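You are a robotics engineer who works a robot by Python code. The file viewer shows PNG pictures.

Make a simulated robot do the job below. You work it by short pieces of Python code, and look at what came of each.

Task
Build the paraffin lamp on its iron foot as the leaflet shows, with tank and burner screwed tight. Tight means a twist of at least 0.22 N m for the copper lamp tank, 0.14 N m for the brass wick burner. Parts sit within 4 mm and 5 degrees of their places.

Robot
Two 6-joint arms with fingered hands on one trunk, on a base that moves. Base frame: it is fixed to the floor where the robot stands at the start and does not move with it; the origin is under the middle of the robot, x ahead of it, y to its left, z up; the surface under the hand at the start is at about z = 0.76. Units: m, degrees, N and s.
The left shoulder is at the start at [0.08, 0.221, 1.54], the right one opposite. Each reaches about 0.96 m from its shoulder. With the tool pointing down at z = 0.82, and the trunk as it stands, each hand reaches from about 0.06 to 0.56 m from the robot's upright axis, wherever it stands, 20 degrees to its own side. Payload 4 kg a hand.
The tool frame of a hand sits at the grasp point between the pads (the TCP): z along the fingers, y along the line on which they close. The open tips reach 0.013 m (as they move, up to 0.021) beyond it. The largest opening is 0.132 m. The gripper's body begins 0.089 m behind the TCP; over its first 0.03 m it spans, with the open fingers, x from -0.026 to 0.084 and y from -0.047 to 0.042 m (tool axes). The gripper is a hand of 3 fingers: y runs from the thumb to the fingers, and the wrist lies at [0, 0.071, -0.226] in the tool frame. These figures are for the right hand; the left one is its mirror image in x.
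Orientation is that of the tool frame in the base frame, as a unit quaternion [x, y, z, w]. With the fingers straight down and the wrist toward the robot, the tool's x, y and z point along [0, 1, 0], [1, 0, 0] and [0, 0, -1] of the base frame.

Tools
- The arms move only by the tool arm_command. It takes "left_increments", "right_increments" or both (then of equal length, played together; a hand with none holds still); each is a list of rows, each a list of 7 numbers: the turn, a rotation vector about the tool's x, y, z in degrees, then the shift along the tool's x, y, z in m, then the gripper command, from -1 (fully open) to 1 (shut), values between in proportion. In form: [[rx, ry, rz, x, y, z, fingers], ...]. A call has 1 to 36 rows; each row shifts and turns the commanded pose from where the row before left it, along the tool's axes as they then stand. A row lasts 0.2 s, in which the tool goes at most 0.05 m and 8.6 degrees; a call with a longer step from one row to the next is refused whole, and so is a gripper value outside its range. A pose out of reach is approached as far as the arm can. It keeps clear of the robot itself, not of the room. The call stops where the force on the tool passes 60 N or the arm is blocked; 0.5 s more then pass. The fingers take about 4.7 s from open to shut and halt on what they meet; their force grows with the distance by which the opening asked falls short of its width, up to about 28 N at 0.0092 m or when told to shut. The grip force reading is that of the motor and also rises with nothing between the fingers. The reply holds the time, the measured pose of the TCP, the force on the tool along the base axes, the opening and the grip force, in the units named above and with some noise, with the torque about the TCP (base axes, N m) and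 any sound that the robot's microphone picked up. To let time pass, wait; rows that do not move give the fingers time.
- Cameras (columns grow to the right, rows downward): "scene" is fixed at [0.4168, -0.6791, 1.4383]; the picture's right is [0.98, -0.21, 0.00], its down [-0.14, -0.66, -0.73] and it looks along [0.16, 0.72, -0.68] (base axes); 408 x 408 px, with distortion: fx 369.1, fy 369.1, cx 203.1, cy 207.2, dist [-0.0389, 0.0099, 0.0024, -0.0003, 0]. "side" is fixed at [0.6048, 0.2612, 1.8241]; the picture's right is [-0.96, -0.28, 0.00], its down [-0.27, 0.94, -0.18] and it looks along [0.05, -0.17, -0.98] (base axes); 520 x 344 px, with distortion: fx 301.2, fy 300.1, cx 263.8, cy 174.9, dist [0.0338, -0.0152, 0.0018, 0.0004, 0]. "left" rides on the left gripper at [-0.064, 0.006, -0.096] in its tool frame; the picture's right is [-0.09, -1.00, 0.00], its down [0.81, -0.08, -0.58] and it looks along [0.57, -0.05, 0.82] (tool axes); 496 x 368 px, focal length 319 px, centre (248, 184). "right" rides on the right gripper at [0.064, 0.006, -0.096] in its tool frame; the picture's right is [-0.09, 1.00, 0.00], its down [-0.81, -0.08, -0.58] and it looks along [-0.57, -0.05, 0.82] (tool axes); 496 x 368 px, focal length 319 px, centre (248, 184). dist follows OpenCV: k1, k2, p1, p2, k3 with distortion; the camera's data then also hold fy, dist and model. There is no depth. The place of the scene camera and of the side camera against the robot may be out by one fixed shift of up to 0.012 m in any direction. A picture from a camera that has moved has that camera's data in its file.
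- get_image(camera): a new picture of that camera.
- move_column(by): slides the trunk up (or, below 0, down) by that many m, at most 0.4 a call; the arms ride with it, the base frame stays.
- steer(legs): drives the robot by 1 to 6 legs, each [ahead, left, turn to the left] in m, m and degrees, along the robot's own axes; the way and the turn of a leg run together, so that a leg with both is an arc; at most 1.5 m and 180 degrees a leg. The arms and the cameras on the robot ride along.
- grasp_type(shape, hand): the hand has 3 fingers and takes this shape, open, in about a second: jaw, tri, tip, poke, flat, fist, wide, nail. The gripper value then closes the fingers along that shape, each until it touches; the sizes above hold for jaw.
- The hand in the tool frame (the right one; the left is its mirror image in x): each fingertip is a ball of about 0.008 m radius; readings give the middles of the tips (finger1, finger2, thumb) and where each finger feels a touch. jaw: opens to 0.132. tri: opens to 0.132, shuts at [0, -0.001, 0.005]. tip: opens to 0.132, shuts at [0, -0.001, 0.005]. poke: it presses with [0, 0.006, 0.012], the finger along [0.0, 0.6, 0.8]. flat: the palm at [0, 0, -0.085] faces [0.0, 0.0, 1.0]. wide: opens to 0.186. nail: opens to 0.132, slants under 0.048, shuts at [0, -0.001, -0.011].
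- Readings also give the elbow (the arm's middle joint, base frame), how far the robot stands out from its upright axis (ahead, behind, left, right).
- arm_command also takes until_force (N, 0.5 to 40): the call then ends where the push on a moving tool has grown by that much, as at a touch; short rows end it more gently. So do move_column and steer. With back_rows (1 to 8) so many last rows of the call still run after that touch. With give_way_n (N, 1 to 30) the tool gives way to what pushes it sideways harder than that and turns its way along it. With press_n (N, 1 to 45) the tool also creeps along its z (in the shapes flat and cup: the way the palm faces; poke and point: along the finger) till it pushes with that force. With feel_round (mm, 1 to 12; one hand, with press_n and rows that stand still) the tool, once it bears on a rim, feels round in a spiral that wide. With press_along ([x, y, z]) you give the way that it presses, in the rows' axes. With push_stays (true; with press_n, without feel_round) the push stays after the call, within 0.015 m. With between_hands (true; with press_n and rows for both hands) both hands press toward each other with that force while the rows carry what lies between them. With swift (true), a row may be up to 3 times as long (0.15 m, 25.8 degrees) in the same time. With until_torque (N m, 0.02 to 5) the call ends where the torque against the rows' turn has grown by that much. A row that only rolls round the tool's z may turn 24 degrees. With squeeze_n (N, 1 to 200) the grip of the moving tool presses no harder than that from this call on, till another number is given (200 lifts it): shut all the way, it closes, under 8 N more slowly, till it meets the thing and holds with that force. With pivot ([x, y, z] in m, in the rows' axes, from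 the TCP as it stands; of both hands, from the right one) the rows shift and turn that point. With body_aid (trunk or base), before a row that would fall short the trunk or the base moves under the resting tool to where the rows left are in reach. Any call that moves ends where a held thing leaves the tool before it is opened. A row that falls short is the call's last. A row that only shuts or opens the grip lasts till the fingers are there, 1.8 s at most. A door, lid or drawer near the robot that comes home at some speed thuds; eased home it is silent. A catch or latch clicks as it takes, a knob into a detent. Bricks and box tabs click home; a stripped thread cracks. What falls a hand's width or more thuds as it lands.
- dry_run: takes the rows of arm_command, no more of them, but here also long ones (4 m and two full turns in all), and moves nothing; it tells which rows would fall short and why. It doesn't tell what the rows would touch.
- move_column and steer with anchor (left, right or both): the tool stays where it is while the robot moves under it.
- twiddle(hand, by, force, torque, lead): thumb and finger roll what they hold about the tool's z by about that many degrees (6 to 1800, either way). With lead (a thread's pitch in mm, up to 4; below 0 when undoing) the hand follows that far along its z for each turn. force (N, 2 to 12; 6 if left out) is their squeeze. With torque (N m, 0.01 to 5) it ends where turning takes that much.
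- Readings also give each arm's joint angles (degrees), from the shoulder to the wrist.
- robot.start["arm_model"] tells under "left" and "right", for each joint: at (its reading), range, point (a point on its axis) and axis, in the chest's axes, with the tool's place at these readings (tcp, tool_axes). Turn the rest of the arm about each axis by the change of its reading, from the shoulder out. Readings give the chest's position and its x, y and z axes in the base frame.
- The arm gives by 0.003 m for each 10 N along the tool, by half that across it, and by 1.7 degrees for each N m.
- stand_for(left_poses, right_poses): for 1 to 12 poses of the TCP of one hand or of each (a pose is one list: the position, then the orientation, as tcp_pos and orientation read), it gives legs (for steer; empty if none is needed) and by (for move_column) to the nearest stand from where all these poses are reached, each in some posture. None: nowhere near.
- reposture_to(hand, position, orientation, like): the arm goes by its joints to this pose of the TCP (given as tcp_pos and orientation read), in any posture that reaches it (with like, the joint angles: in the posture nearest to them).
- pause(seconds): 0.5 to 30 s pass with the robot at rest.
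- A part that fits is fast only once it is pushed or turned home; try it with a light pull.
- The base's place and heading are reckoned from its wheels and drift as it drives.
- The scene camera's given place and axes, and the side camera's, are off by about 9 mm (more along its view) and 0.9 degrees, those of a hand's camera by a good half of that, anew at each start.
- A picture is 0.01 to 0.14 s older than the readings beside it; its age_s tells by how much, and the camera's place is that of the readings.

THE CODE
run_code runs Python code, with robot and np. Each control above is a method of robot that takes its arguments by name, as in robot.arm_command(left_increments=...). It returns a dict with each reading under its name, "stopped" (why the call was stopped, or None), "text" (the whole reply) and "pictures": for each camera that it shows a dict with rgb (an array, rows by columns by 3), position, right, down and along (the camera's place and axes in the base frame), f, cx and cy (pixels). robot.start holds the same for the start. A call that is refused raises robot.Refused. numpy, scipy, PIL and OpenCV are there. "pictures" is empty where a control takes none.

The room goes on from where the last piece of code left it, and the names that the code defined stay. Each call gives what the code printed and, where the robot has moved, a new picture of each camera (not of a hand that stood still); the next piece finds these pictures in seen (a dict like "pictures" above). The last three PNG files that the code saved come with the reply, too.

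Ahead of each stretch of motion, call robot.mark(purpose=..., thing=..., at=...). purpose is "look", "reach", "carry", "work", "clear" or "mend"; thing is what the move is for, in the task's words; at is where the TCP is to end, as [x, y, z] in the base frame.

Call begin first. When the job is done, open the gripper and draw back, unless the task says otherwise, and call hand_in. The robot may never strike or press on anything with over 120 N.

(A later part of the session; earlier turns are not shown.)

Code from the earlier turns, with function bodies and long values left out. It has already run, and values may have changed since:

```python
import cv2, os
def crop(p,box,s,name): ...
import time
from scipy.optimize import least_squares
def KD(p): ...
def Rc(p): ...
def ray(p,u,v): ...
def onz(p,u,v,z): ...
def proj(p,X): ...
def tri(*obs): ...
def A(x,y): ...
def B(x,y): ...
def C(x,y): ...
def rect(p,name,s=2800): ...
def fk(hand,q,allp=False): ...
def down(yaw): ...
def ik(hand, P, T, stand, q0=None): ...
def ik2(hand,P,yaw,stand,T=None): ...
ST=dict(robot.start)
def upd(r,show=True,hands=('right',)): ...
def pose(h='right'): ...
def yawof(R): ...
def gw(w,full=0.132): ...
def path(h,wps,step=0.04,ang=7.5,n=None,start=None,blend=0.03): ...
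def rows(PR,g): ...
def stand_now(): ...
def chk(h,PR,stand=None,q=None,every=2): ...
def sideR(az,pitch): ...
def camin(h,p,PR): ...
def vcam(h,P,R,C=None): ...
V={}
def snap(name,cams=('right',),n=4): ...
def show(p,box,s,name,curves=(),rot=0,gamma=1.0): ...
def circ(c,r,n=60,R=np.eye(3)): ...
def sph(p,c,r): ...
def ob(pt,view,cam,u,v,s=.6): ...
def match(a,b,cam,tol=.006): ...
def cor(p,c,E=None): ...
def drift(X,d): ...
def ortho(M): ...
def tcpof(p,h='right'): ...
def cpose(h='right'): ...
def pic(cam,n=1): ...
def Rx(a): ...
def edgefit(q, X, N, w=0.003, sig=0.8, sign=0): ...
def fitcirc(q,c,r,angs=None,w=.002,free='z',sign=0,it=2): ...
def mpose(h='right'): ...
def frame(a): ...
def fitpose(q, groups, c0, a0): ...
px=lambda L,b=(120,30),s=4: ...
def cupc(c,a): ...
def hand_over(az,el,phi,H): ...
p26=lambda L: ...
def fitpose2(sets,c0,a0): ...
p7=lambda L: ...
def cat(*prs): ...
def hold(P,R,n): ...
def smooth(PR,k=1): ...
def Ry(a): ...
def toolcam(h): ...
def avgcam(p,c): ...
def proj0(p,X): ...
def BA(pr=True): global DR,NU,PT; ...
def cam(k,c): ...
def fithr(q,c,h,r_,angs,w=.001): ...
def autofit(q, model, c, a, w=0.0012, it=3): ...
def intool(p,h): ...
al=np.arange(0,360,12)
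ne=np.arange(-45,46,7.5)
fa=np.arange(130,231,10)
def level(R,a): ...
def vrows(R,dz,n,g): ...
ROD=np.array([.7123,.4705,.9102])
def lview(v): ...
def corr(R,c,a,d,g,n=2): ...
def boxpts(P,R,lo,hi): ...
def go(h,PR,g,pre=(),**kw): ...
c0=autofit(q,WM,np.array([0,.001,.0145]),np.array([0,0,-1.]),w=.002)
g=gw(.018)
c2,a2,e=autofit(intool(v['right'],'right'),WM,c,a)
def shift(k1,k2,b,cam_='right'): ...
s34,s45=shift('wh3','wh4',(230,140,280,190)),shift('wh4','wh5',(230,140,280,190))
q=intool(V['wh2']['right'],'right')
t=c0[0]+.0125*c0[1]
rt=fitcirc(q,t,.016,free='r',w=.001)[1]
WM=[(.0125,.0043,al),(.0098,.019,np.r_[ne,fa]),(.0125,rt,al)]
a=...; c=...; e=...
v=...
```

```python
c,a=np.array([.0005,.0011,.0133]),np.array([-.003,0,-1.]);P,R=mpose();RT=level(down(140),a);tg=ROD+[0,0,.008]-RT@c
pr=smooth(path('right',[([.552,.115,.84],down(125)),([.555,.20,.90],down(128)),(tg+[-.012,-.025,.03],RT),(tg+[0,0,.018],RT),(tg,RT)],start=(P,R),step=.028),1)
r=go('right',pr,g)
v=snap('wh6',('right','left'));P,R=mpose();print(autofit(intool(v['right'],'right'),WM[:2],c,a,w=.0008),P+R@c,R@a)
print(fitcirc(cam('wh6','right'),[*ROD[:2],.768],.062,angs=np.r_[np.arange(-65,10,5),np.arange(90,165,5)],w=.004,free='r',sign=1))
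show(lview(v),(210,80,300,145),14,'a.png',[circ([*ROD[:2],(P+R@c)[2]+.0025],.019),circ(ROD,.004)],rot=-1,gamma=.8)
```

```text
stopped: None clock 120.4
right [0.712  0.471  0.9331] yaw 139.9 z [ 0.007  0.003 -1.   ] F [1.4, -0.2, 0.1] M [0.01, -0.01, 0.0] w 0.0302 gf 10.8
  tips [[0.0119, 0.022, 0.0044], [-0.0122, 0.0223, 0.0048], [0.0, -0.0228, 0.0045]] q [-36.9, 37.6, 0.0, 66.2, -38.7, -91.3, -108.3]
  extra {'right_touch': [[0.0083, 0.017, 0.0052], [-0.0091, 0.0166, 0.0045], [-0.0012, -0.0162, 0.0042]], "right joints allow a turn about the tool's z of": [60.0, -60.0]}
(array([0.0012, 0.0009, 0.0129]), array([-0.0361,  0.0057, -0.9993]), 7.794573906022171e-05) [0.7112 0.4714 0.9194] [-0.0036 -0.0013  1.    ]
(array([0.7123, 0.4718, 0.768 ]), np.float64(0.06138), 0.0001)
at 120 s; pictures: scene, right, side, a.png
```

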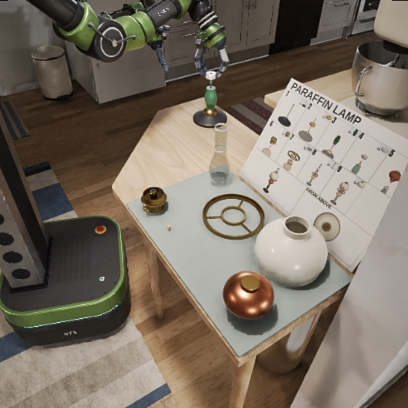

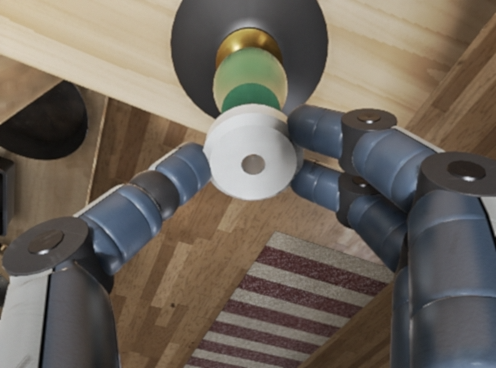

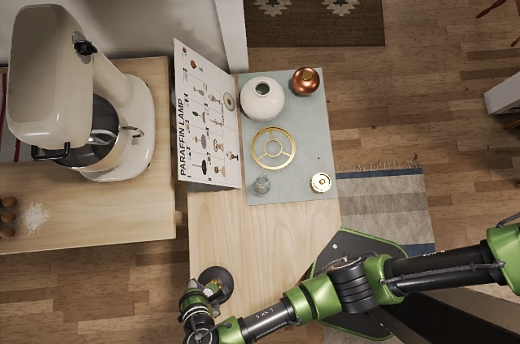

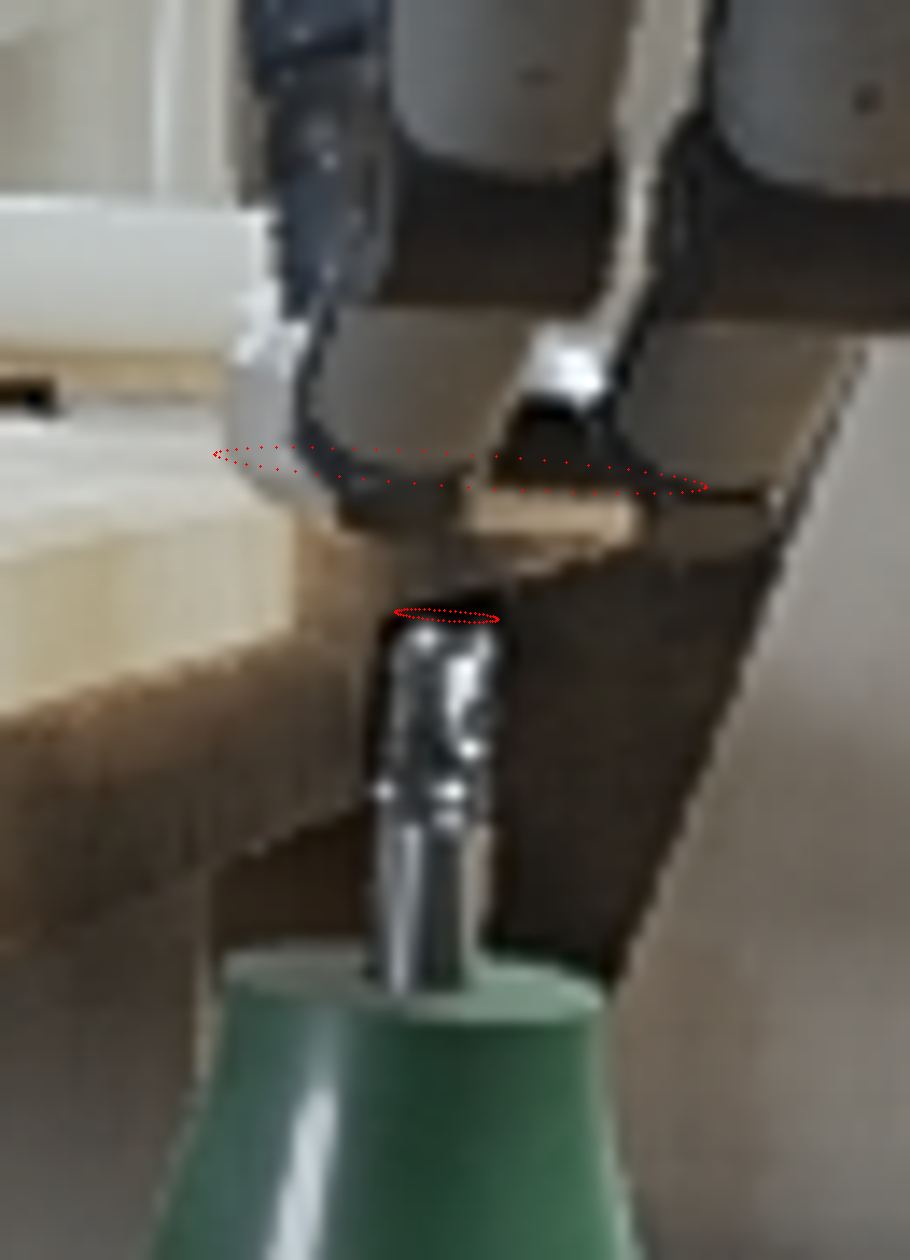

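```python
a=np.array([-.015,.004,-1.]);a/=np.linalg.norm(a)
rw,RT=corr(R,c,a,[.001,.0002,-.005],g)
r=upd(robot.arm_command(right_increments=rw+vrows(RT,-.0015,6,g)+vrows(RT,-.003,7,g)+vrows(RT,-.0015,5,g),until_force=4))
v=snap('wh7',('right','left'));P,R=mpose();print(P+R@c)
show(lview(v),(225,80,315,145),12,'a.png',[circ(ROD,.004)],rot=-1,gamma=.8)
```

```text
stopped: stopped in row 20 (right hand): the force on the tool changed by as much as was asked; the commanded pose now lies on the row's line, as far along as the tool got clock 125.0
right [0.7129 0.4706 0.8937] yaw 140.1 z [ 0.006  0.016 -1.   ] F [0.1, -0.2, 1.6] M [0.02, 0.0, 0.0] w 0.0316 gf 11.3
  tips [[0.0123, 0.0216, 0.0038], [-0.0122, 0.0223, 0.0048], [-0.0006, -0.0219, 0.0034]] q [-36.6, 36.9, 0.0, 61.0, -38.1, -86.3, -104.6]
  extra {'right_touch': [[0.0075, 0.0171, 0.0043], [-0.0081, 0.0171, 0.0044], [-0.0005, -0.016, 0.0035]], "right joints allow a turn about the tool's z of": [50.0, -60.0], 'stopped in row 20 (right hand)': "the force on the tool changed by as much as was asked; the commanded pose now lies on the row's line, as far along as the tool got"}
[0.7119 0.4701 0.8802]
at 125 s; pictures: scene, right, side, a.png
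```

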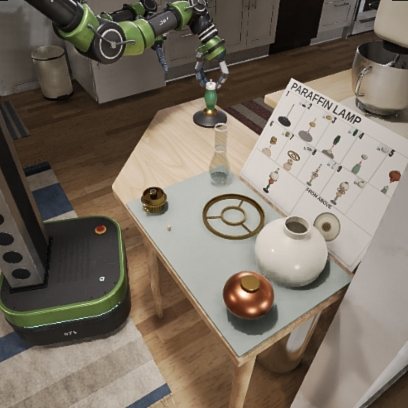

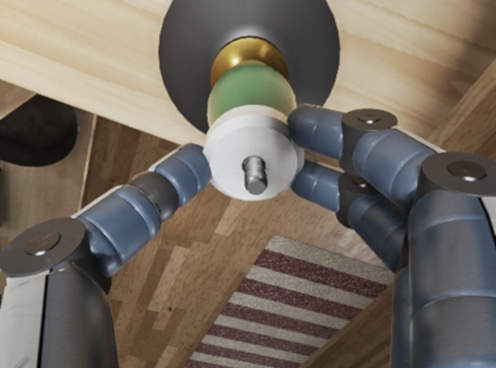

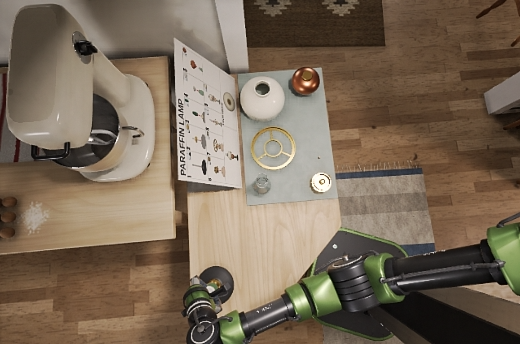

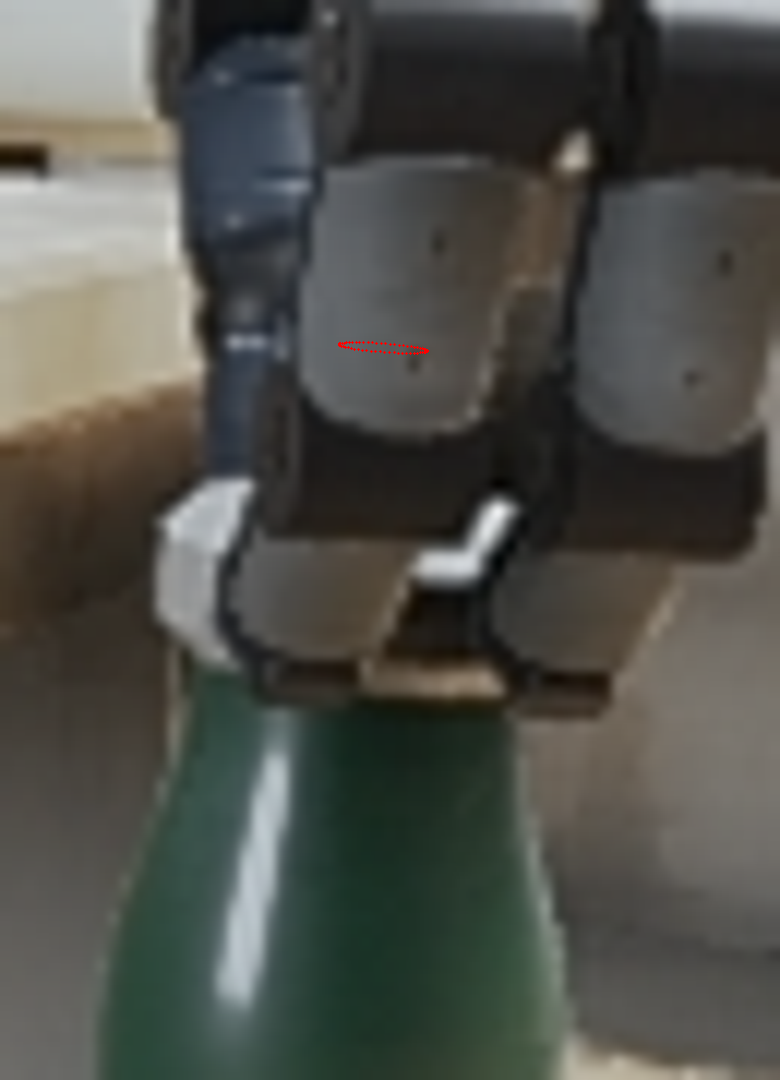

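```python
t=PT['tank top']
for k in['0','cup1']: print(fitcirc(cam(k,'right'),t,.0165,free='r',w=.002))
prof=[(.768,.015),(.785,.015),(.815,.05),(.843,.0165),(t[2],.0165)]
cs=[circ([*t[:2],z],r_,50) for z,r_ in prof]
show(cam('ho3','left'),(140,30,270,140),9,'a.png',cs,rot=2,gamma=.7)
show(cam('cup1','right'),(140,135,290,270),8,'b.png',cs,gamma=.7)
show(cam('stem4','scene'),(215,262,285,332),14,'c.png',cs,gamma=.7)
```

```text
(array([ 0.6055, -0.292 ,  0.8538]), np.float64(0.01708), 0.00038)
(array([ 0.605 , -0.2933,  0.8538]), np.float64(0.01704), 0.00037)
at 125 s; pictures: a.png, b.png, c.png
```

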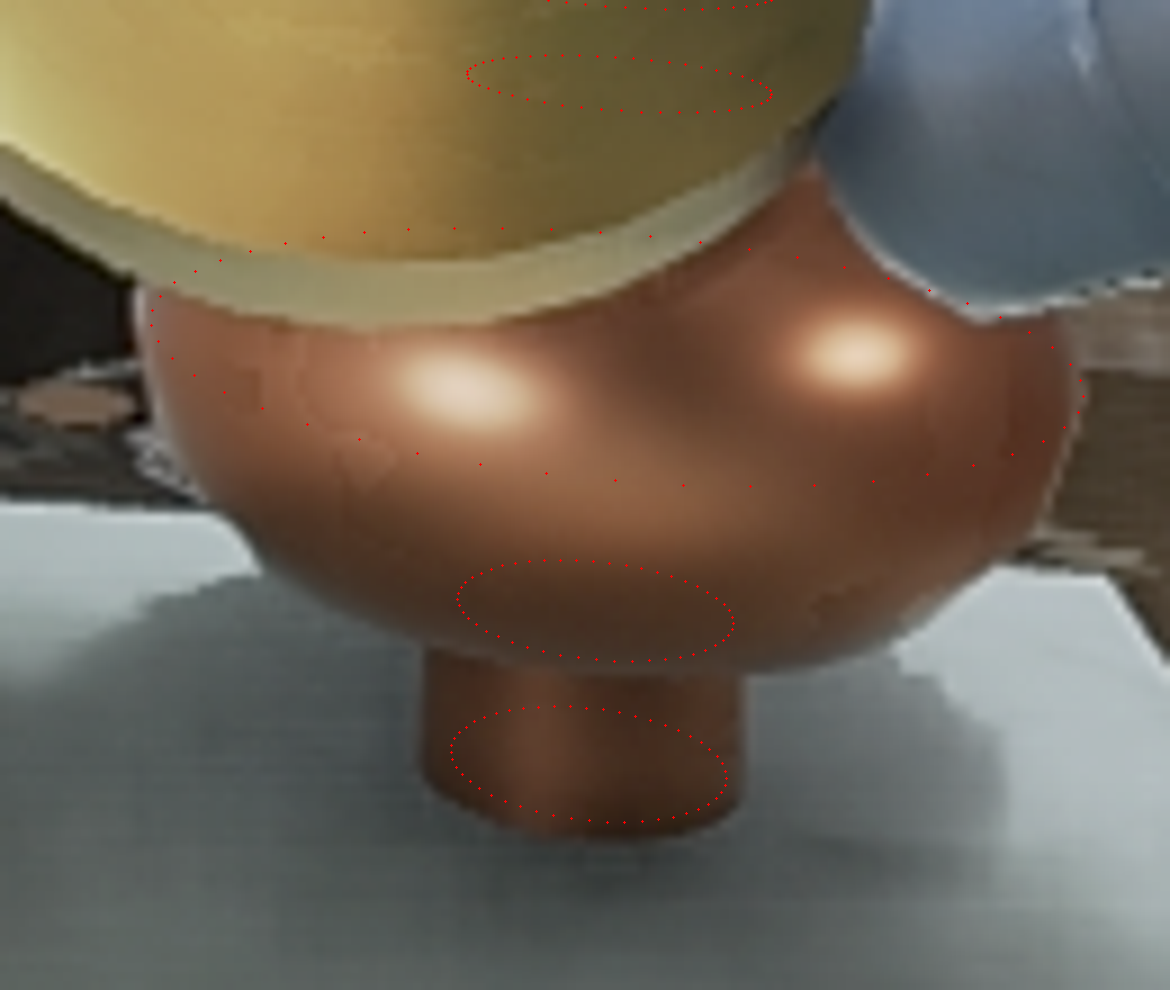

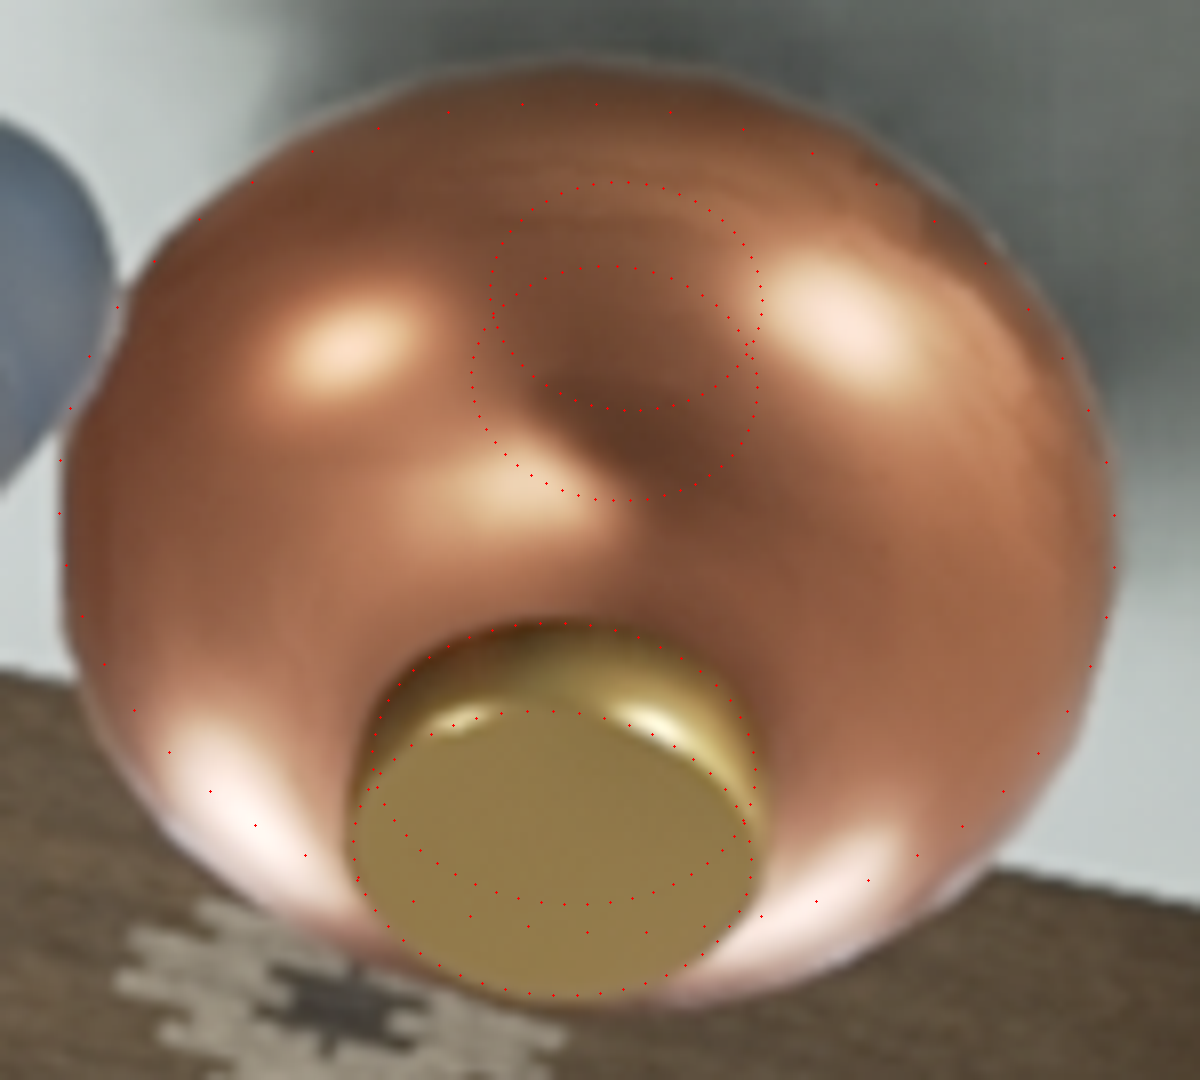

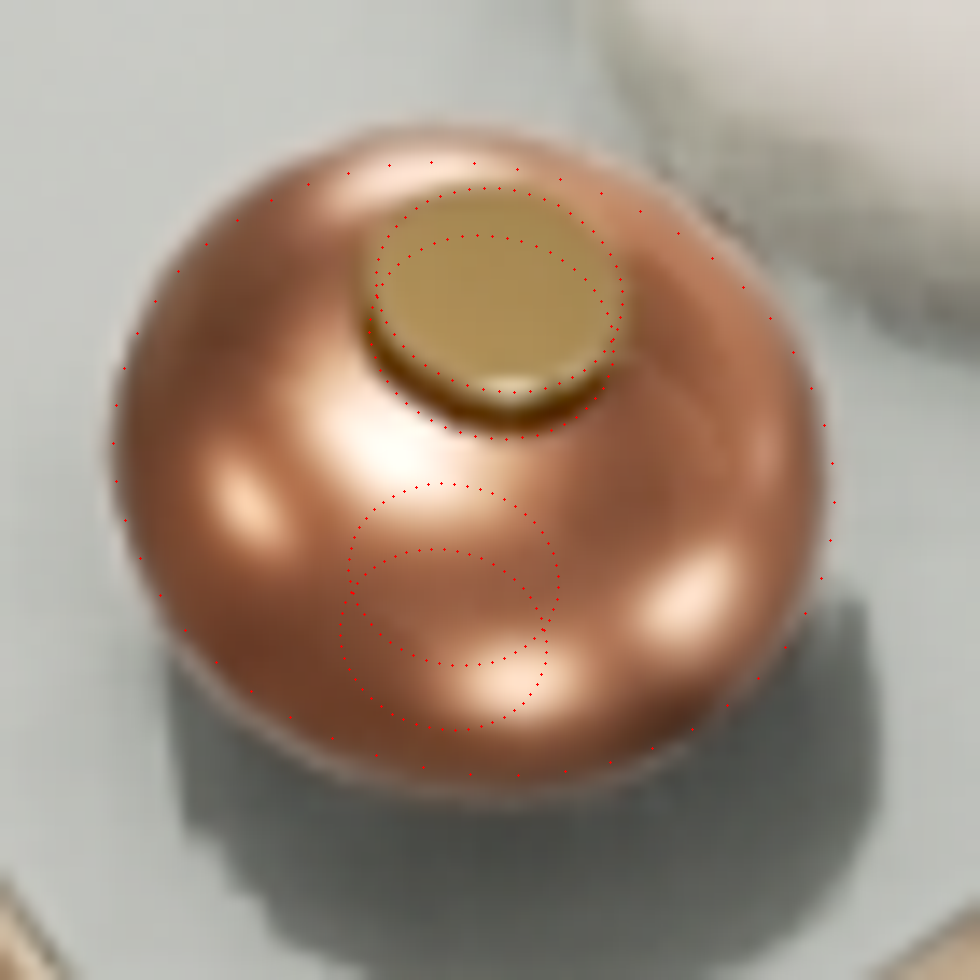

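```python
robot.mark(purpose='clear',thing='white disc',at=[.712,.47,.95])
upd(robot.grasp_type(shape='tip',hand='right'))
P,R=mpose()
robot.mark(purpose='reach',thing='copper lamp tank',at=[.605,-.295,.817])
pr=smooth(path('right',[(P+[0,0,.06],down(140)),([.65,.22,1.0],down(132)),([.62,.0,1.0],down(122)),([.605,-.295,.90],down(108))],start=(P,R),step=.04),1)
r=go('right',pr,-1)
v=snap('tk1',('right','left'));q=cam('tk1','right')
c=fitcirc(q,t+[0,-.002,0],.0167,free='r',w=.003,it=4);print(c);c=c[0]
prof=[(.768,.0175),(.815,.05),(.845,.018),(t[2],.0167)]
show(q,(130,10,370,230),5,'a.png',[circ([*c[:2],z],r_,50) for z,r_ in prof],gamma=.7)
show(lview(v),(230,70,420,170),6,'b.png',[circ([*ROD[:2],z],.0148) for z in(.806,.88,.8927)],rot=-1,gamma=.8)
```

```text
stopped: None clock 125.9
right [0.7125 0.4703 0.8945] yaw 140.2 z [ 0.004  0.015 -1.   ] F [-1.2, -0.9, -0.1] M [0.01, -0.02, 0.01] w 0.1309 gf 0.1
  tips [[0.0122, 0.0707, 0.0075], [-0.012, 0.0723, 0.006], [0.0003, -0.0716, 0.0051]] q [-36.7, 36.8, 0.0, 61.1, -38.2, -86.3, -104.5]
stopped: None clock 131.9
right [ 0.6067 -0.2956  0.8993] yaw 108.1 z [-0.002 -0.002 -1.   ] F [0.6, 0.0, 0.9] M [0.0, -0.02, -0.03] w 0.132 gf 0.0
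  tips [[0.0118, 0.073, 0.0047], [-0.0126, 0.0735, 0.0053], [0.0006, -0.0746, 0.0037]] q [42.8, 29.4, 0.0, 73.4, -19.3, -67.7, -149.2]
  extra {"right joints allow a turn about the tool's z of": [100.0, -20.0]}
(array([ 0.6055, -0.2932,  0.8538]), np.float64(0.01774), 0.00019)
at 132 s; pictures: scene, right, side, a.png, b.png
```

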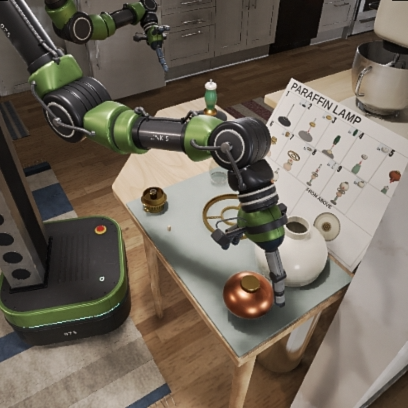

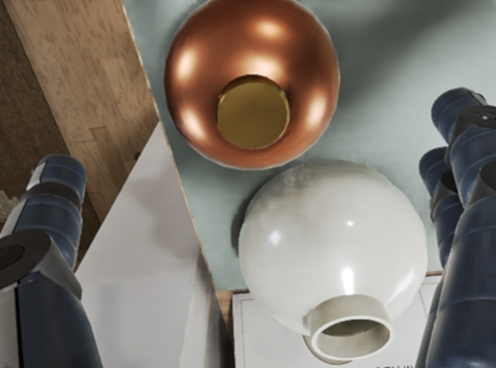

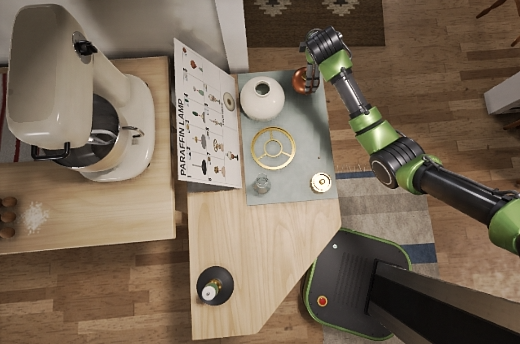

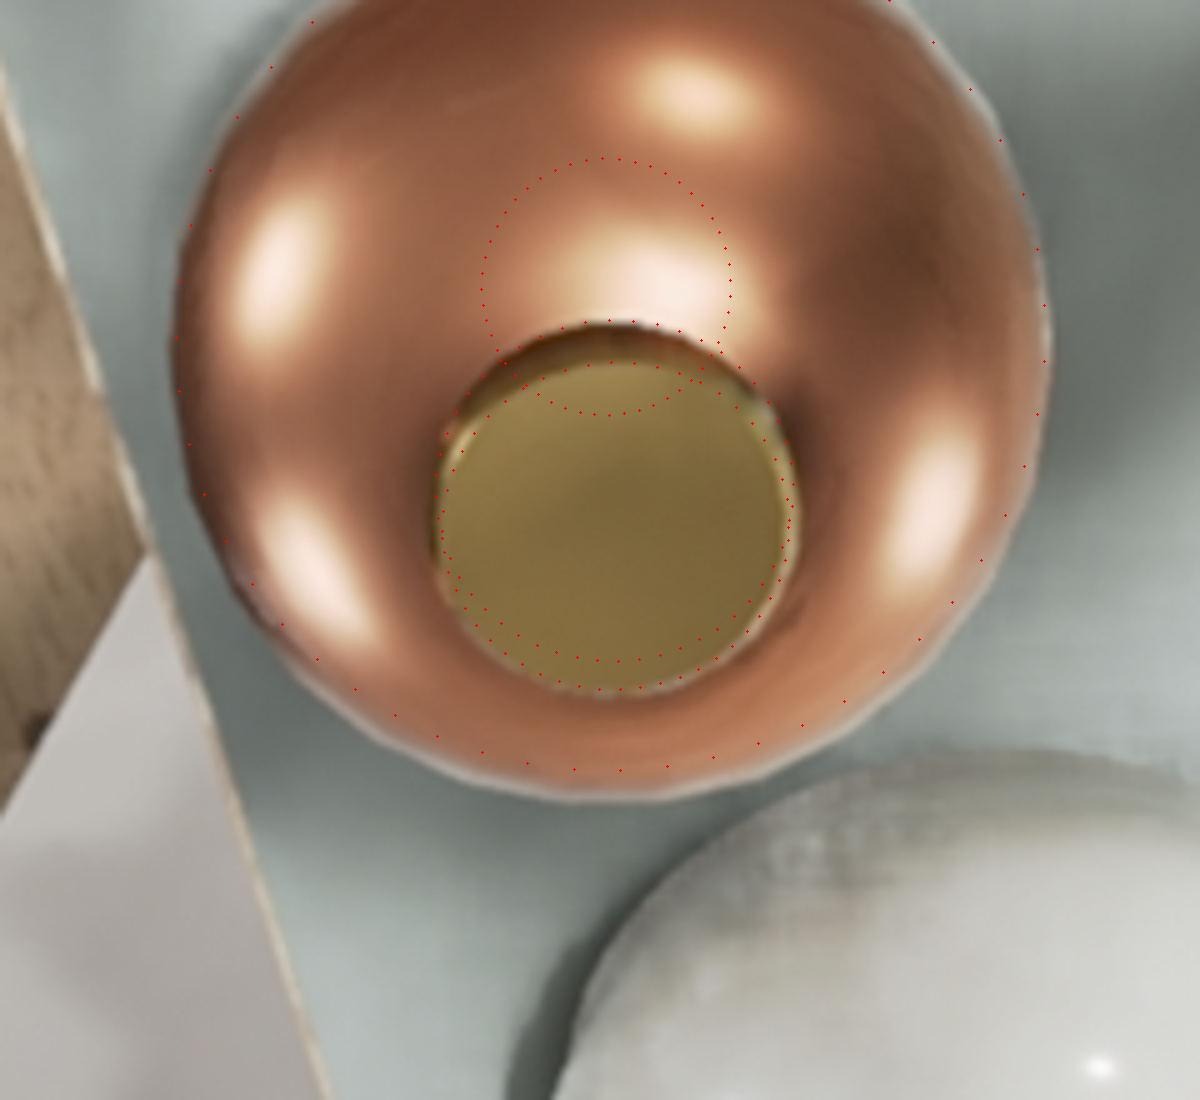

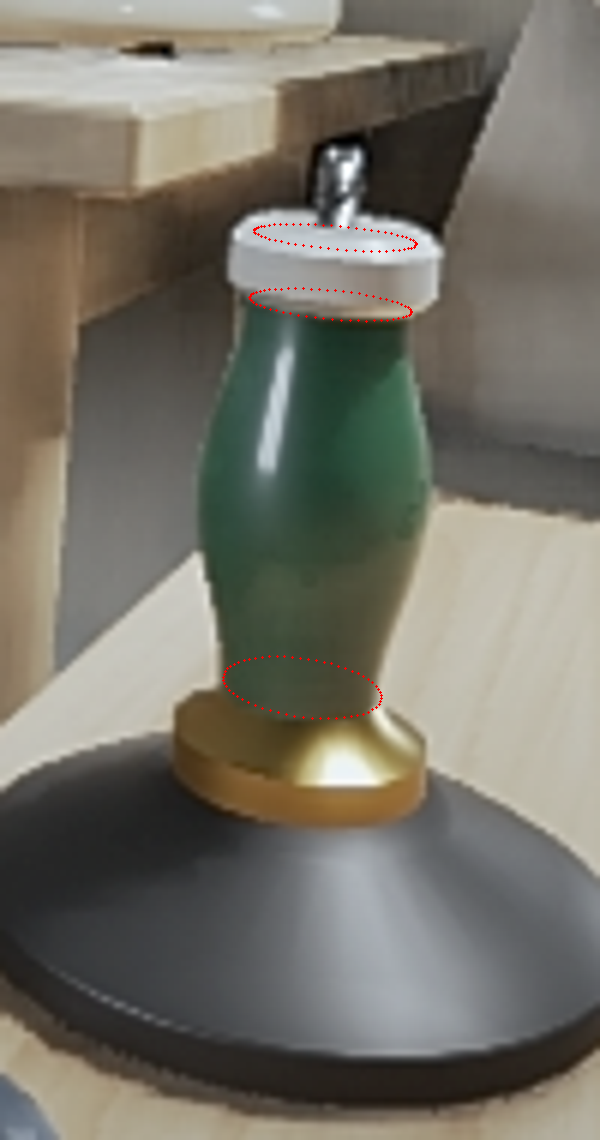

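```python
P,R=mpose();Rg=down(108);tg=np.r_[c[:2],.818];TK0=c.copy()
r=go('right',path('right',[(tg+[0,0,.03],Rg),(tg,Rg)],start=(P,R),step=.018),gw(.122))
v=snap('tk2');q=intool(v['right'],'right');c0=fitcirc(q,[0,0,-.0358],.0167,free='r',w=.003,it=4);print(c0,mpose()[0])
d=np.clip(c0[0][:2]-[0,.001],-.003,.003)
r=upd(robot.arm_command(right_increments=[[0,0,0,float(d[0]),float(d[1]),0,gw(.112)],[0,0,0,0,0,0,gw(.108)],[0,0,0,0,0,0,gw(.075)],[0,0,0,0,0,0,gw(.075)]],squeeze_n=16));time.sleep(1)
v=snap('tk3');q=intool(v['right'],'right');c1=fitcirc(q,c0[0],.0167,free='r',w=.003,it=4);print(c1)
show(q,(80,20,430,320),3,'a.png',[circ(c1[0]+[0,0,t[2]-z],r_,50) for z,r_ in prof],gamma=.7)
```

```text
stopped: None clock 133.5
right [ 0.6049 -0.2928  0.819 ] yaw 108.2 z [ 0.007  0.005 -1.   ] F [0.1, -0.1, 0.7] M [0.0, 0.0, 0.02] w 0.1235 gf 0.1
  tips [[0.012, 0.0691, 0.0064], [-0.0114, 0.069, 0.0063], [0.0003, -0.0695, 0.0051]] q [42.8, 29.0, 0.0, 60.6, -21.2, -55.2, -143.9]
  extra {"right joints allow a turn about the tool's z of": [60.0, -20.0]}
(array([ 0.0001, -0.0007, -0.0358]), np.float64(0.01665), 0.00013) [ 0.6057 -0.2937  0.8185]
stopped: None clock 136.3
right [ 0.6049 -0.2943  0.8185] yaw 108.2 z [ 0.008  0.003 -1.   ] F [0.0, -0.5, 0.0] M [0.04, -0.02, 0.04] w 0.094 gf 15.7
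  tips [[0.0125, 0.0552, 0.0043], [-0.0115, 0.0548, 0.0058], [0.0, -0.0541, 0.0056]] q [42.9, 29.2, 0.0, 60.3, -21.2, -55.0, -144.0]
  extra {'left_mean force': [0.14, 0.04, -0.08], 'right_mean force': [-0.01, -0.17, -0.3], 'right_touch': [[0.0094, 0.0503, 0.0034], [-0.0111, 0.0493, 0.004], [-0.0017, -0.0494, 0.0011]], "right joints allow a turn about the tool's z of": [60.0, -20.0]}
(array([-0.0021,  0.0013, -0.0358]), np.float64(0.01721), 0.00025)
at 136 s; pictures: scene, right, side, a.png
```

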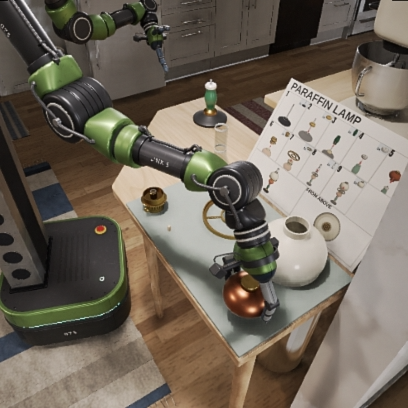

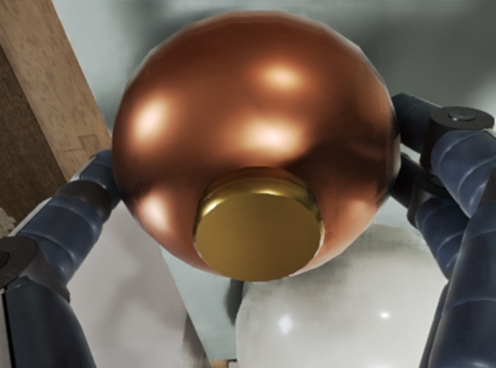

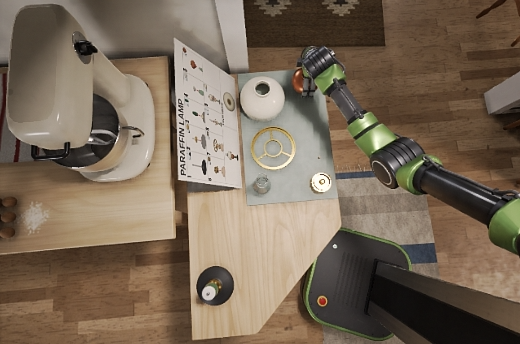

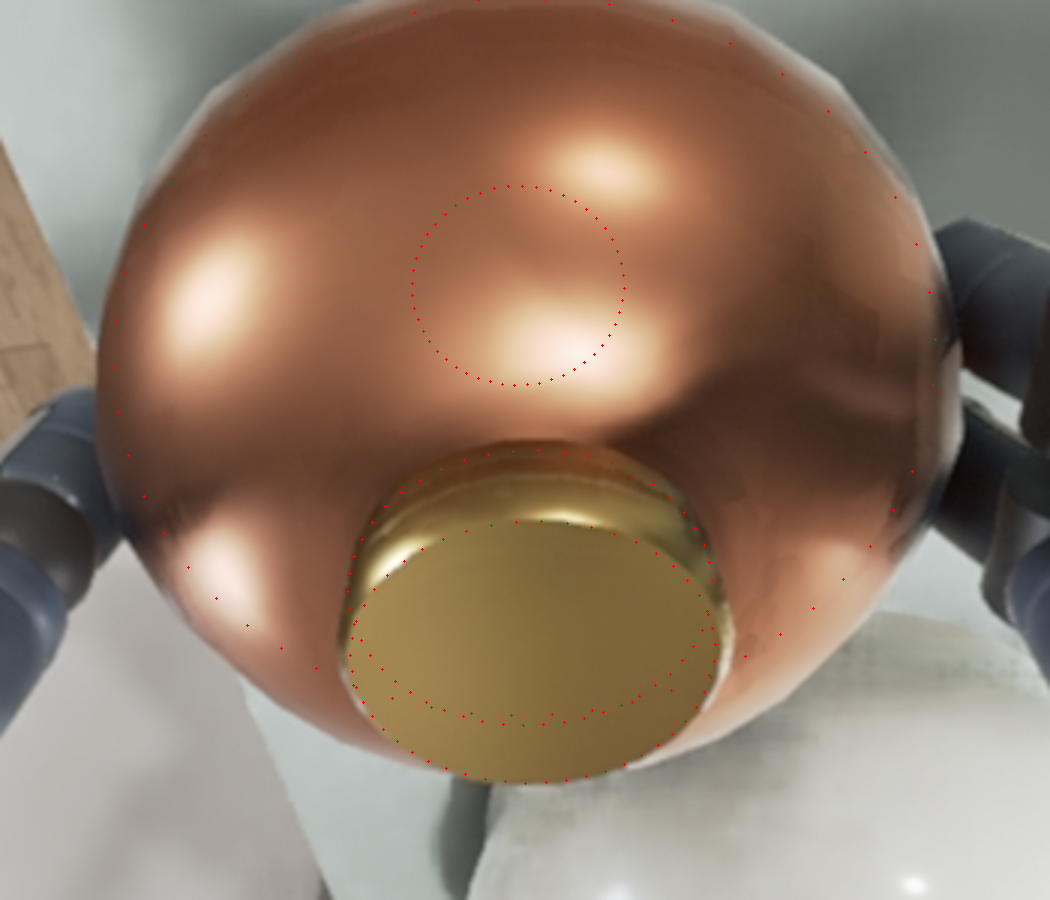

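```python
g=gw(.075);P,R=mpose()
robot.mark(purpose='carry',thing='copper lamp tank',at=[.712,.470,.96])
tg=np.array([.712,.4705,.976])
pr=smooth(cat(path('right',[(P+[0,0,.045],R)],n=4,start=(P,R)),path('right',[([.56,-.08,.98],down(120)),([.555,.14,1.02],down(145)),(tg+[-.02,-.04,.025],down(186)),(tg,down(190))],start=(P+[0,0,.045],R),step=.035)),1)
print(len(pr[0]))
r=go('right',pr,g);upd(robot.pause(seconds=1.5))
v=snap('tk4',('right','left','scene'));P,R=mpose();q=intool(v['right'],'right');c2=fitcirc(q,c1[0],.0167,free='z',w=.003,it=4);print(c2,P)
show(q,(80,0,430,320),3,'a.png',[circ(c2[0]+[0,0,t[2]-z],r_,50) for z,r_ in prof],gamma=.7)
show(lview(v),(130,40,300,180),7,'b.png',[circ([*ROD[:2],z-.8185+P[2]],r_) for z,r_ in prof]+[circ(ROD,.004)],rot=-1,gamma=.7)
show(cam('tk4','scene'),(185,35,240,105),16,'c.png',[circ([.7096,.474,z-.8185+P[2]],r_) for z,r_ in prof]+[circ([.7096,.474,.91],.004)],gamma=.7)
```

```text
31
stopped: None clock 142.9
right [0.7165 0.4708 0.9757] yaw -170.3 z [ 0.001  0.002 -1.   ] F [-0.3, 0.0, -2.3] M [0.0, -0.02, -0.02] w 0.094 gf 16.1
  tips [[0.0125, 0.0552, 0.0043], [-0.0115, 0.0548, 0.0058], [0.0, -0.0541, 0.0056]] q [-32.9, 32.4, 0.0, 82.3, -14.9, -76.8, -158.2]
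  extra {'right_touch': [[0.0103, 0.0505, 0.004], [-0.0098, 0.0499, 0.004], [-0.0012, -0.049, 0.0012]], "right joints allow a turn about the tool's z of": [100.0, -10.0]}
stopped: None clock 144.4
right [0.7166 0.4706 0.9755] yaw -170.5 z [ 0.001  0.002 -1.   ] F [0.5, -0.7, -2.3] M [0.02, 0.0, 0.03] w 0.094 gf 15.7
  tips [[0.0125, 0.0552, 0.0043], [-0.0115, 0.0548, 0.0058], [0.0, -0.0541, 0.0056]] q [-32.9, 32.4, 0.0, 82.4, -14.9, -76.8, -158.2]
  extra {'left_mean force': [0.04, 0.01, -0.04], 'right_mean force': [-0.01, -0.06, -2.12], 'right_touch': [[0.0099, 0.0504, 0.0041], [-0.0107, 0.0504, 0.0041], [-0.0005, -0.0487, 0.0007]]}
(array([-0.0005,  0.0015, -0.0377]), 0.0167, 0.00019) [0.7156 0.4711 0.975 ]
at 144 s; pictures: scene, right, side, a.png, b.png, c.png
```

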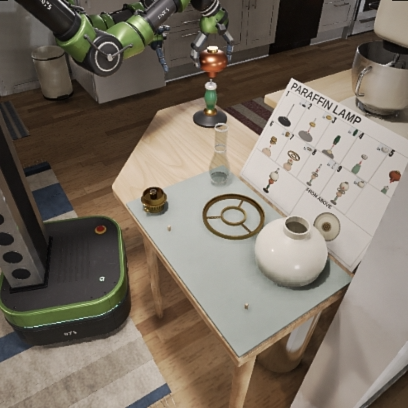

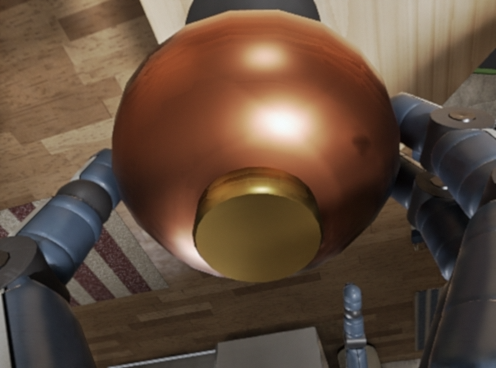

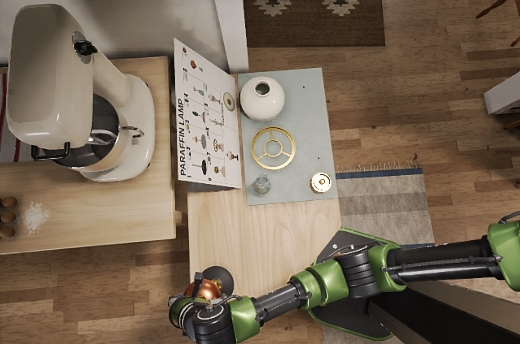

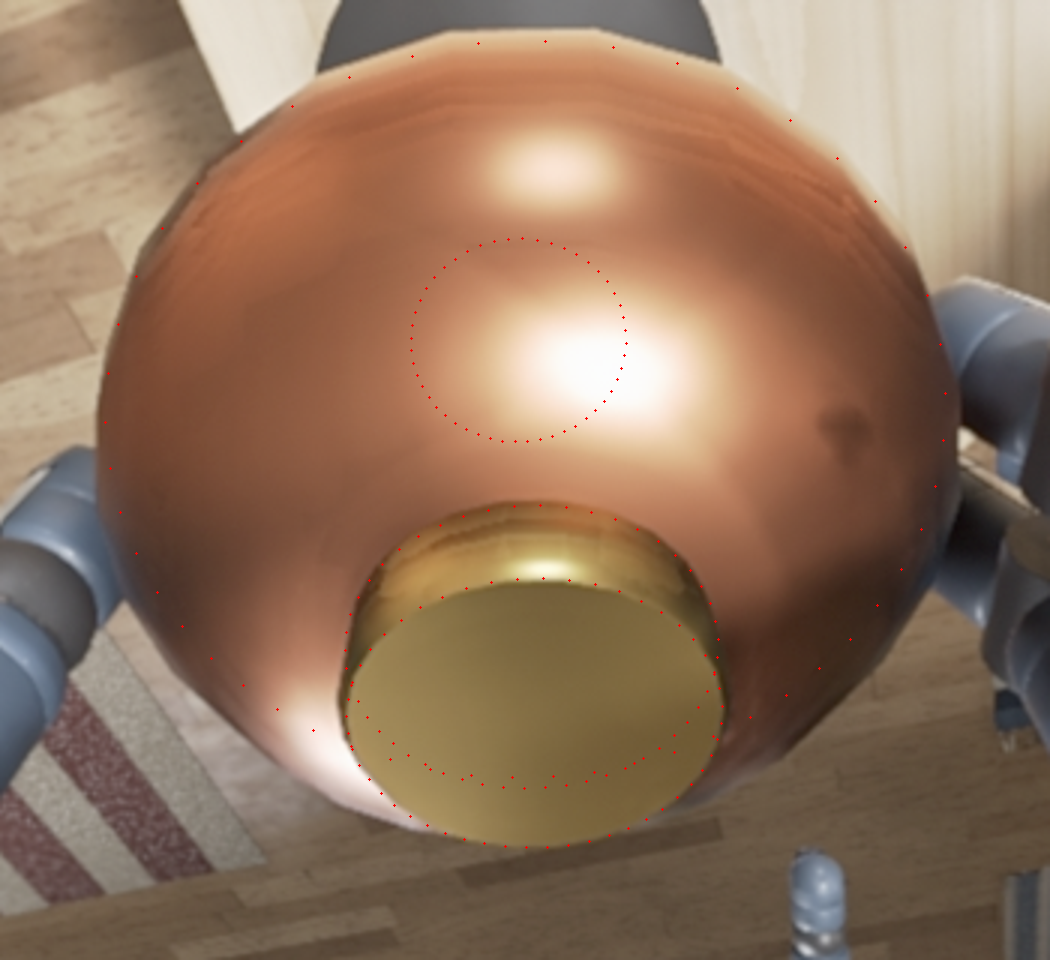

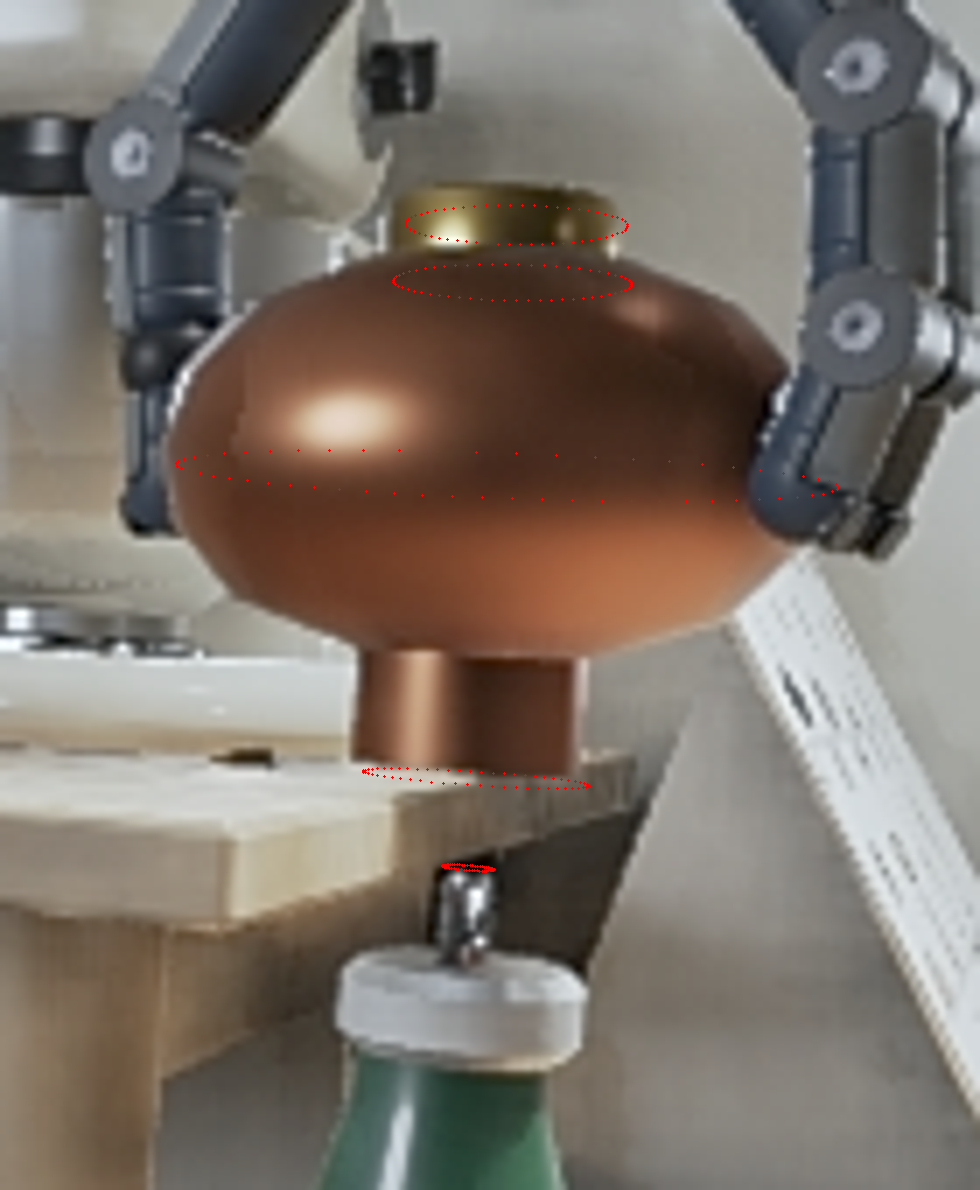

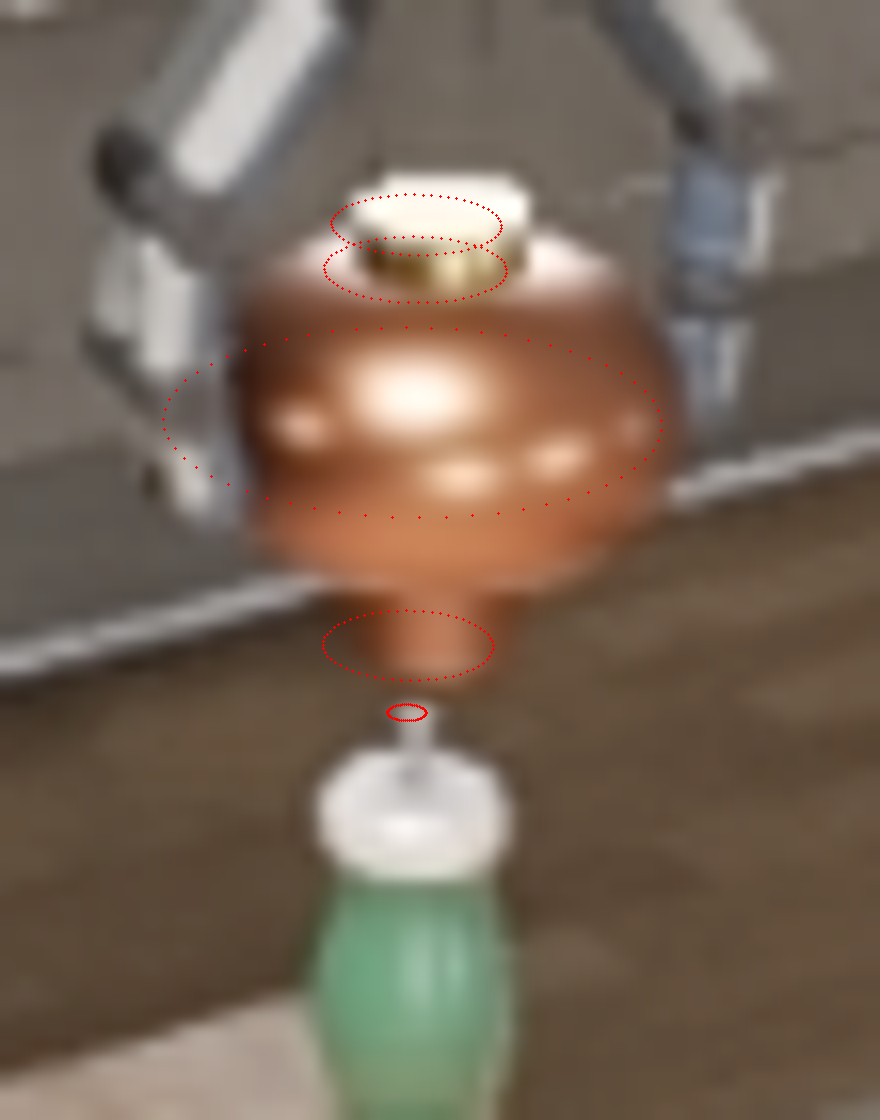

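```python
def sil(q,c,a,A_,B_,n=720):
    F=frame(a);S=F@np.diag([A_,A_,B_]);o=np.linalg.solve(S,q['position']-c);L=np.linalg.norm(o);d=o/L
    x=np.cross(d,np.linalg.solve(S,q['down']));x/=np.linalg.norm(x)
    return c+circ(d/L,np.sqrt(1-1/L**2),n,np.array([x,np.cross(d,x),d]).T)@S.T
def cdist(C_,pxs):
    i=np.linalg.norm(C_[None]-pxs[:,None],axis=2).argmin(1);n=len(C_);t_=C_[(i+1)%n]-C_[i-1];t_/=np.linalg.norm(t_,axis=1)[:,None];e=pxs-C_[i];return t_[:,0]*e[:,1]-t_[:,1]*e[:,0]
def tankedges(q,top,a):
    c=top-.038*a;X=sil(q,c,a,.05,.031,120);N=X-c;N/=np.linalg.norm(N,axis=1)[:,None]
    red=dict(q);im=q['rgb'].astype(float);red['rgb']=np.repeat(((im[...,0]-im[...,2]))[...,None],3,2)*.7+im*.5
    uv,st=edgefit(q,X,N,.003);Xc=circ(top,.0167,40,frame(a));uc,sc_=edgefit(q,Xc,(Xc-top)/.0167,.0008)
    return uv[st>np.percentile(st,30)],uc
up=np.array([0,0,-1.])
q2=intool(V['tk2']['right'],'right');a2=tcpof(V['tk2']['right'])[1].T@[0,0,1]
e2=tankedges(q2,c0[0],a2)
def res(q,E,top,a,m): return np.r_[cdist(proj0(q,sil(q,top-m[2]*a,a,m[0],m[1])),E[0]),cdist(proj0(q,circ(top,m[3],720,frame(a))),E[1])]
s=least_squares(lambda x:res(q2,e2,np.r_[x[:2],-.0353],a2,x[2:]),[0,0,.05,.031,.038,.0167],x_scale=.001,loss='cauchy',f_scale=.7);print(s.x,np.median(abs(s.fun)));TM=s.x[2:]
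for k in['tk3','tk4']:
    q=intool(V[k]['right'],'right');e4=tankedges(q,c2[0],up);nz=lambda x:np.array([x[3],x[4],-1])/np.linalg.norm([x[3],x[4],1])
    s=least_squares(lambda x:res(q,e4,x[:3],nz(x),TM),np.r_[c2[0],0,0],x_scale=[.001]*3+[.03]*2,loss='cauchy',f_scale=.7);aT=nz(s.x);cT=s.x[:3]-.0862*aT;print(k,s.x,np.median(abs(s.fun)),cT)
print(P+R@cT-ROD,R@aT)
show(q,(80,0,430,320),3,'a.png',[sil(q,s.x[:3]-TM[2]*aT,aT,TM[0],TM[1],100),circ(s.x[:3],TM[3],50,frame(aT))],gamma=.7)
show(lview(v),(150,70,280,150),10,'b.png',[circ(P+R@cT,.0175,60,frame(R@aT)),circ(P+R@(cT+.084*aT),.018,60,frame(R@aT))],rot=-1,gamma=.7)
show(cam('tk4','right'),(170,0,340,40),8,'c.png',[circ([.7124,.471,z],.0613,200) for z in(.762,.768)],gamma=.7)
```

```text
[-0.0005 -0.0006  0.0499  0.03    0.0372  0.0168] 0.48929764691910393
tk3 [-0.0006  0.0015 -0.0374 -0.0032 -0.0035] 0.6032087359860008 [-0.0003  0.0018  0.0488]
tk4 [-0.0009  0.0015 -0.0372 -0.0076  0.0036] 0.8338083493396065 [-0.0002  0.0012  0.049 ]
[0.0021 0.0007 0.0158] [-0.0043  0.0055  1.    ]
at 144 s; pictures: a.png, b.png, c.png
```

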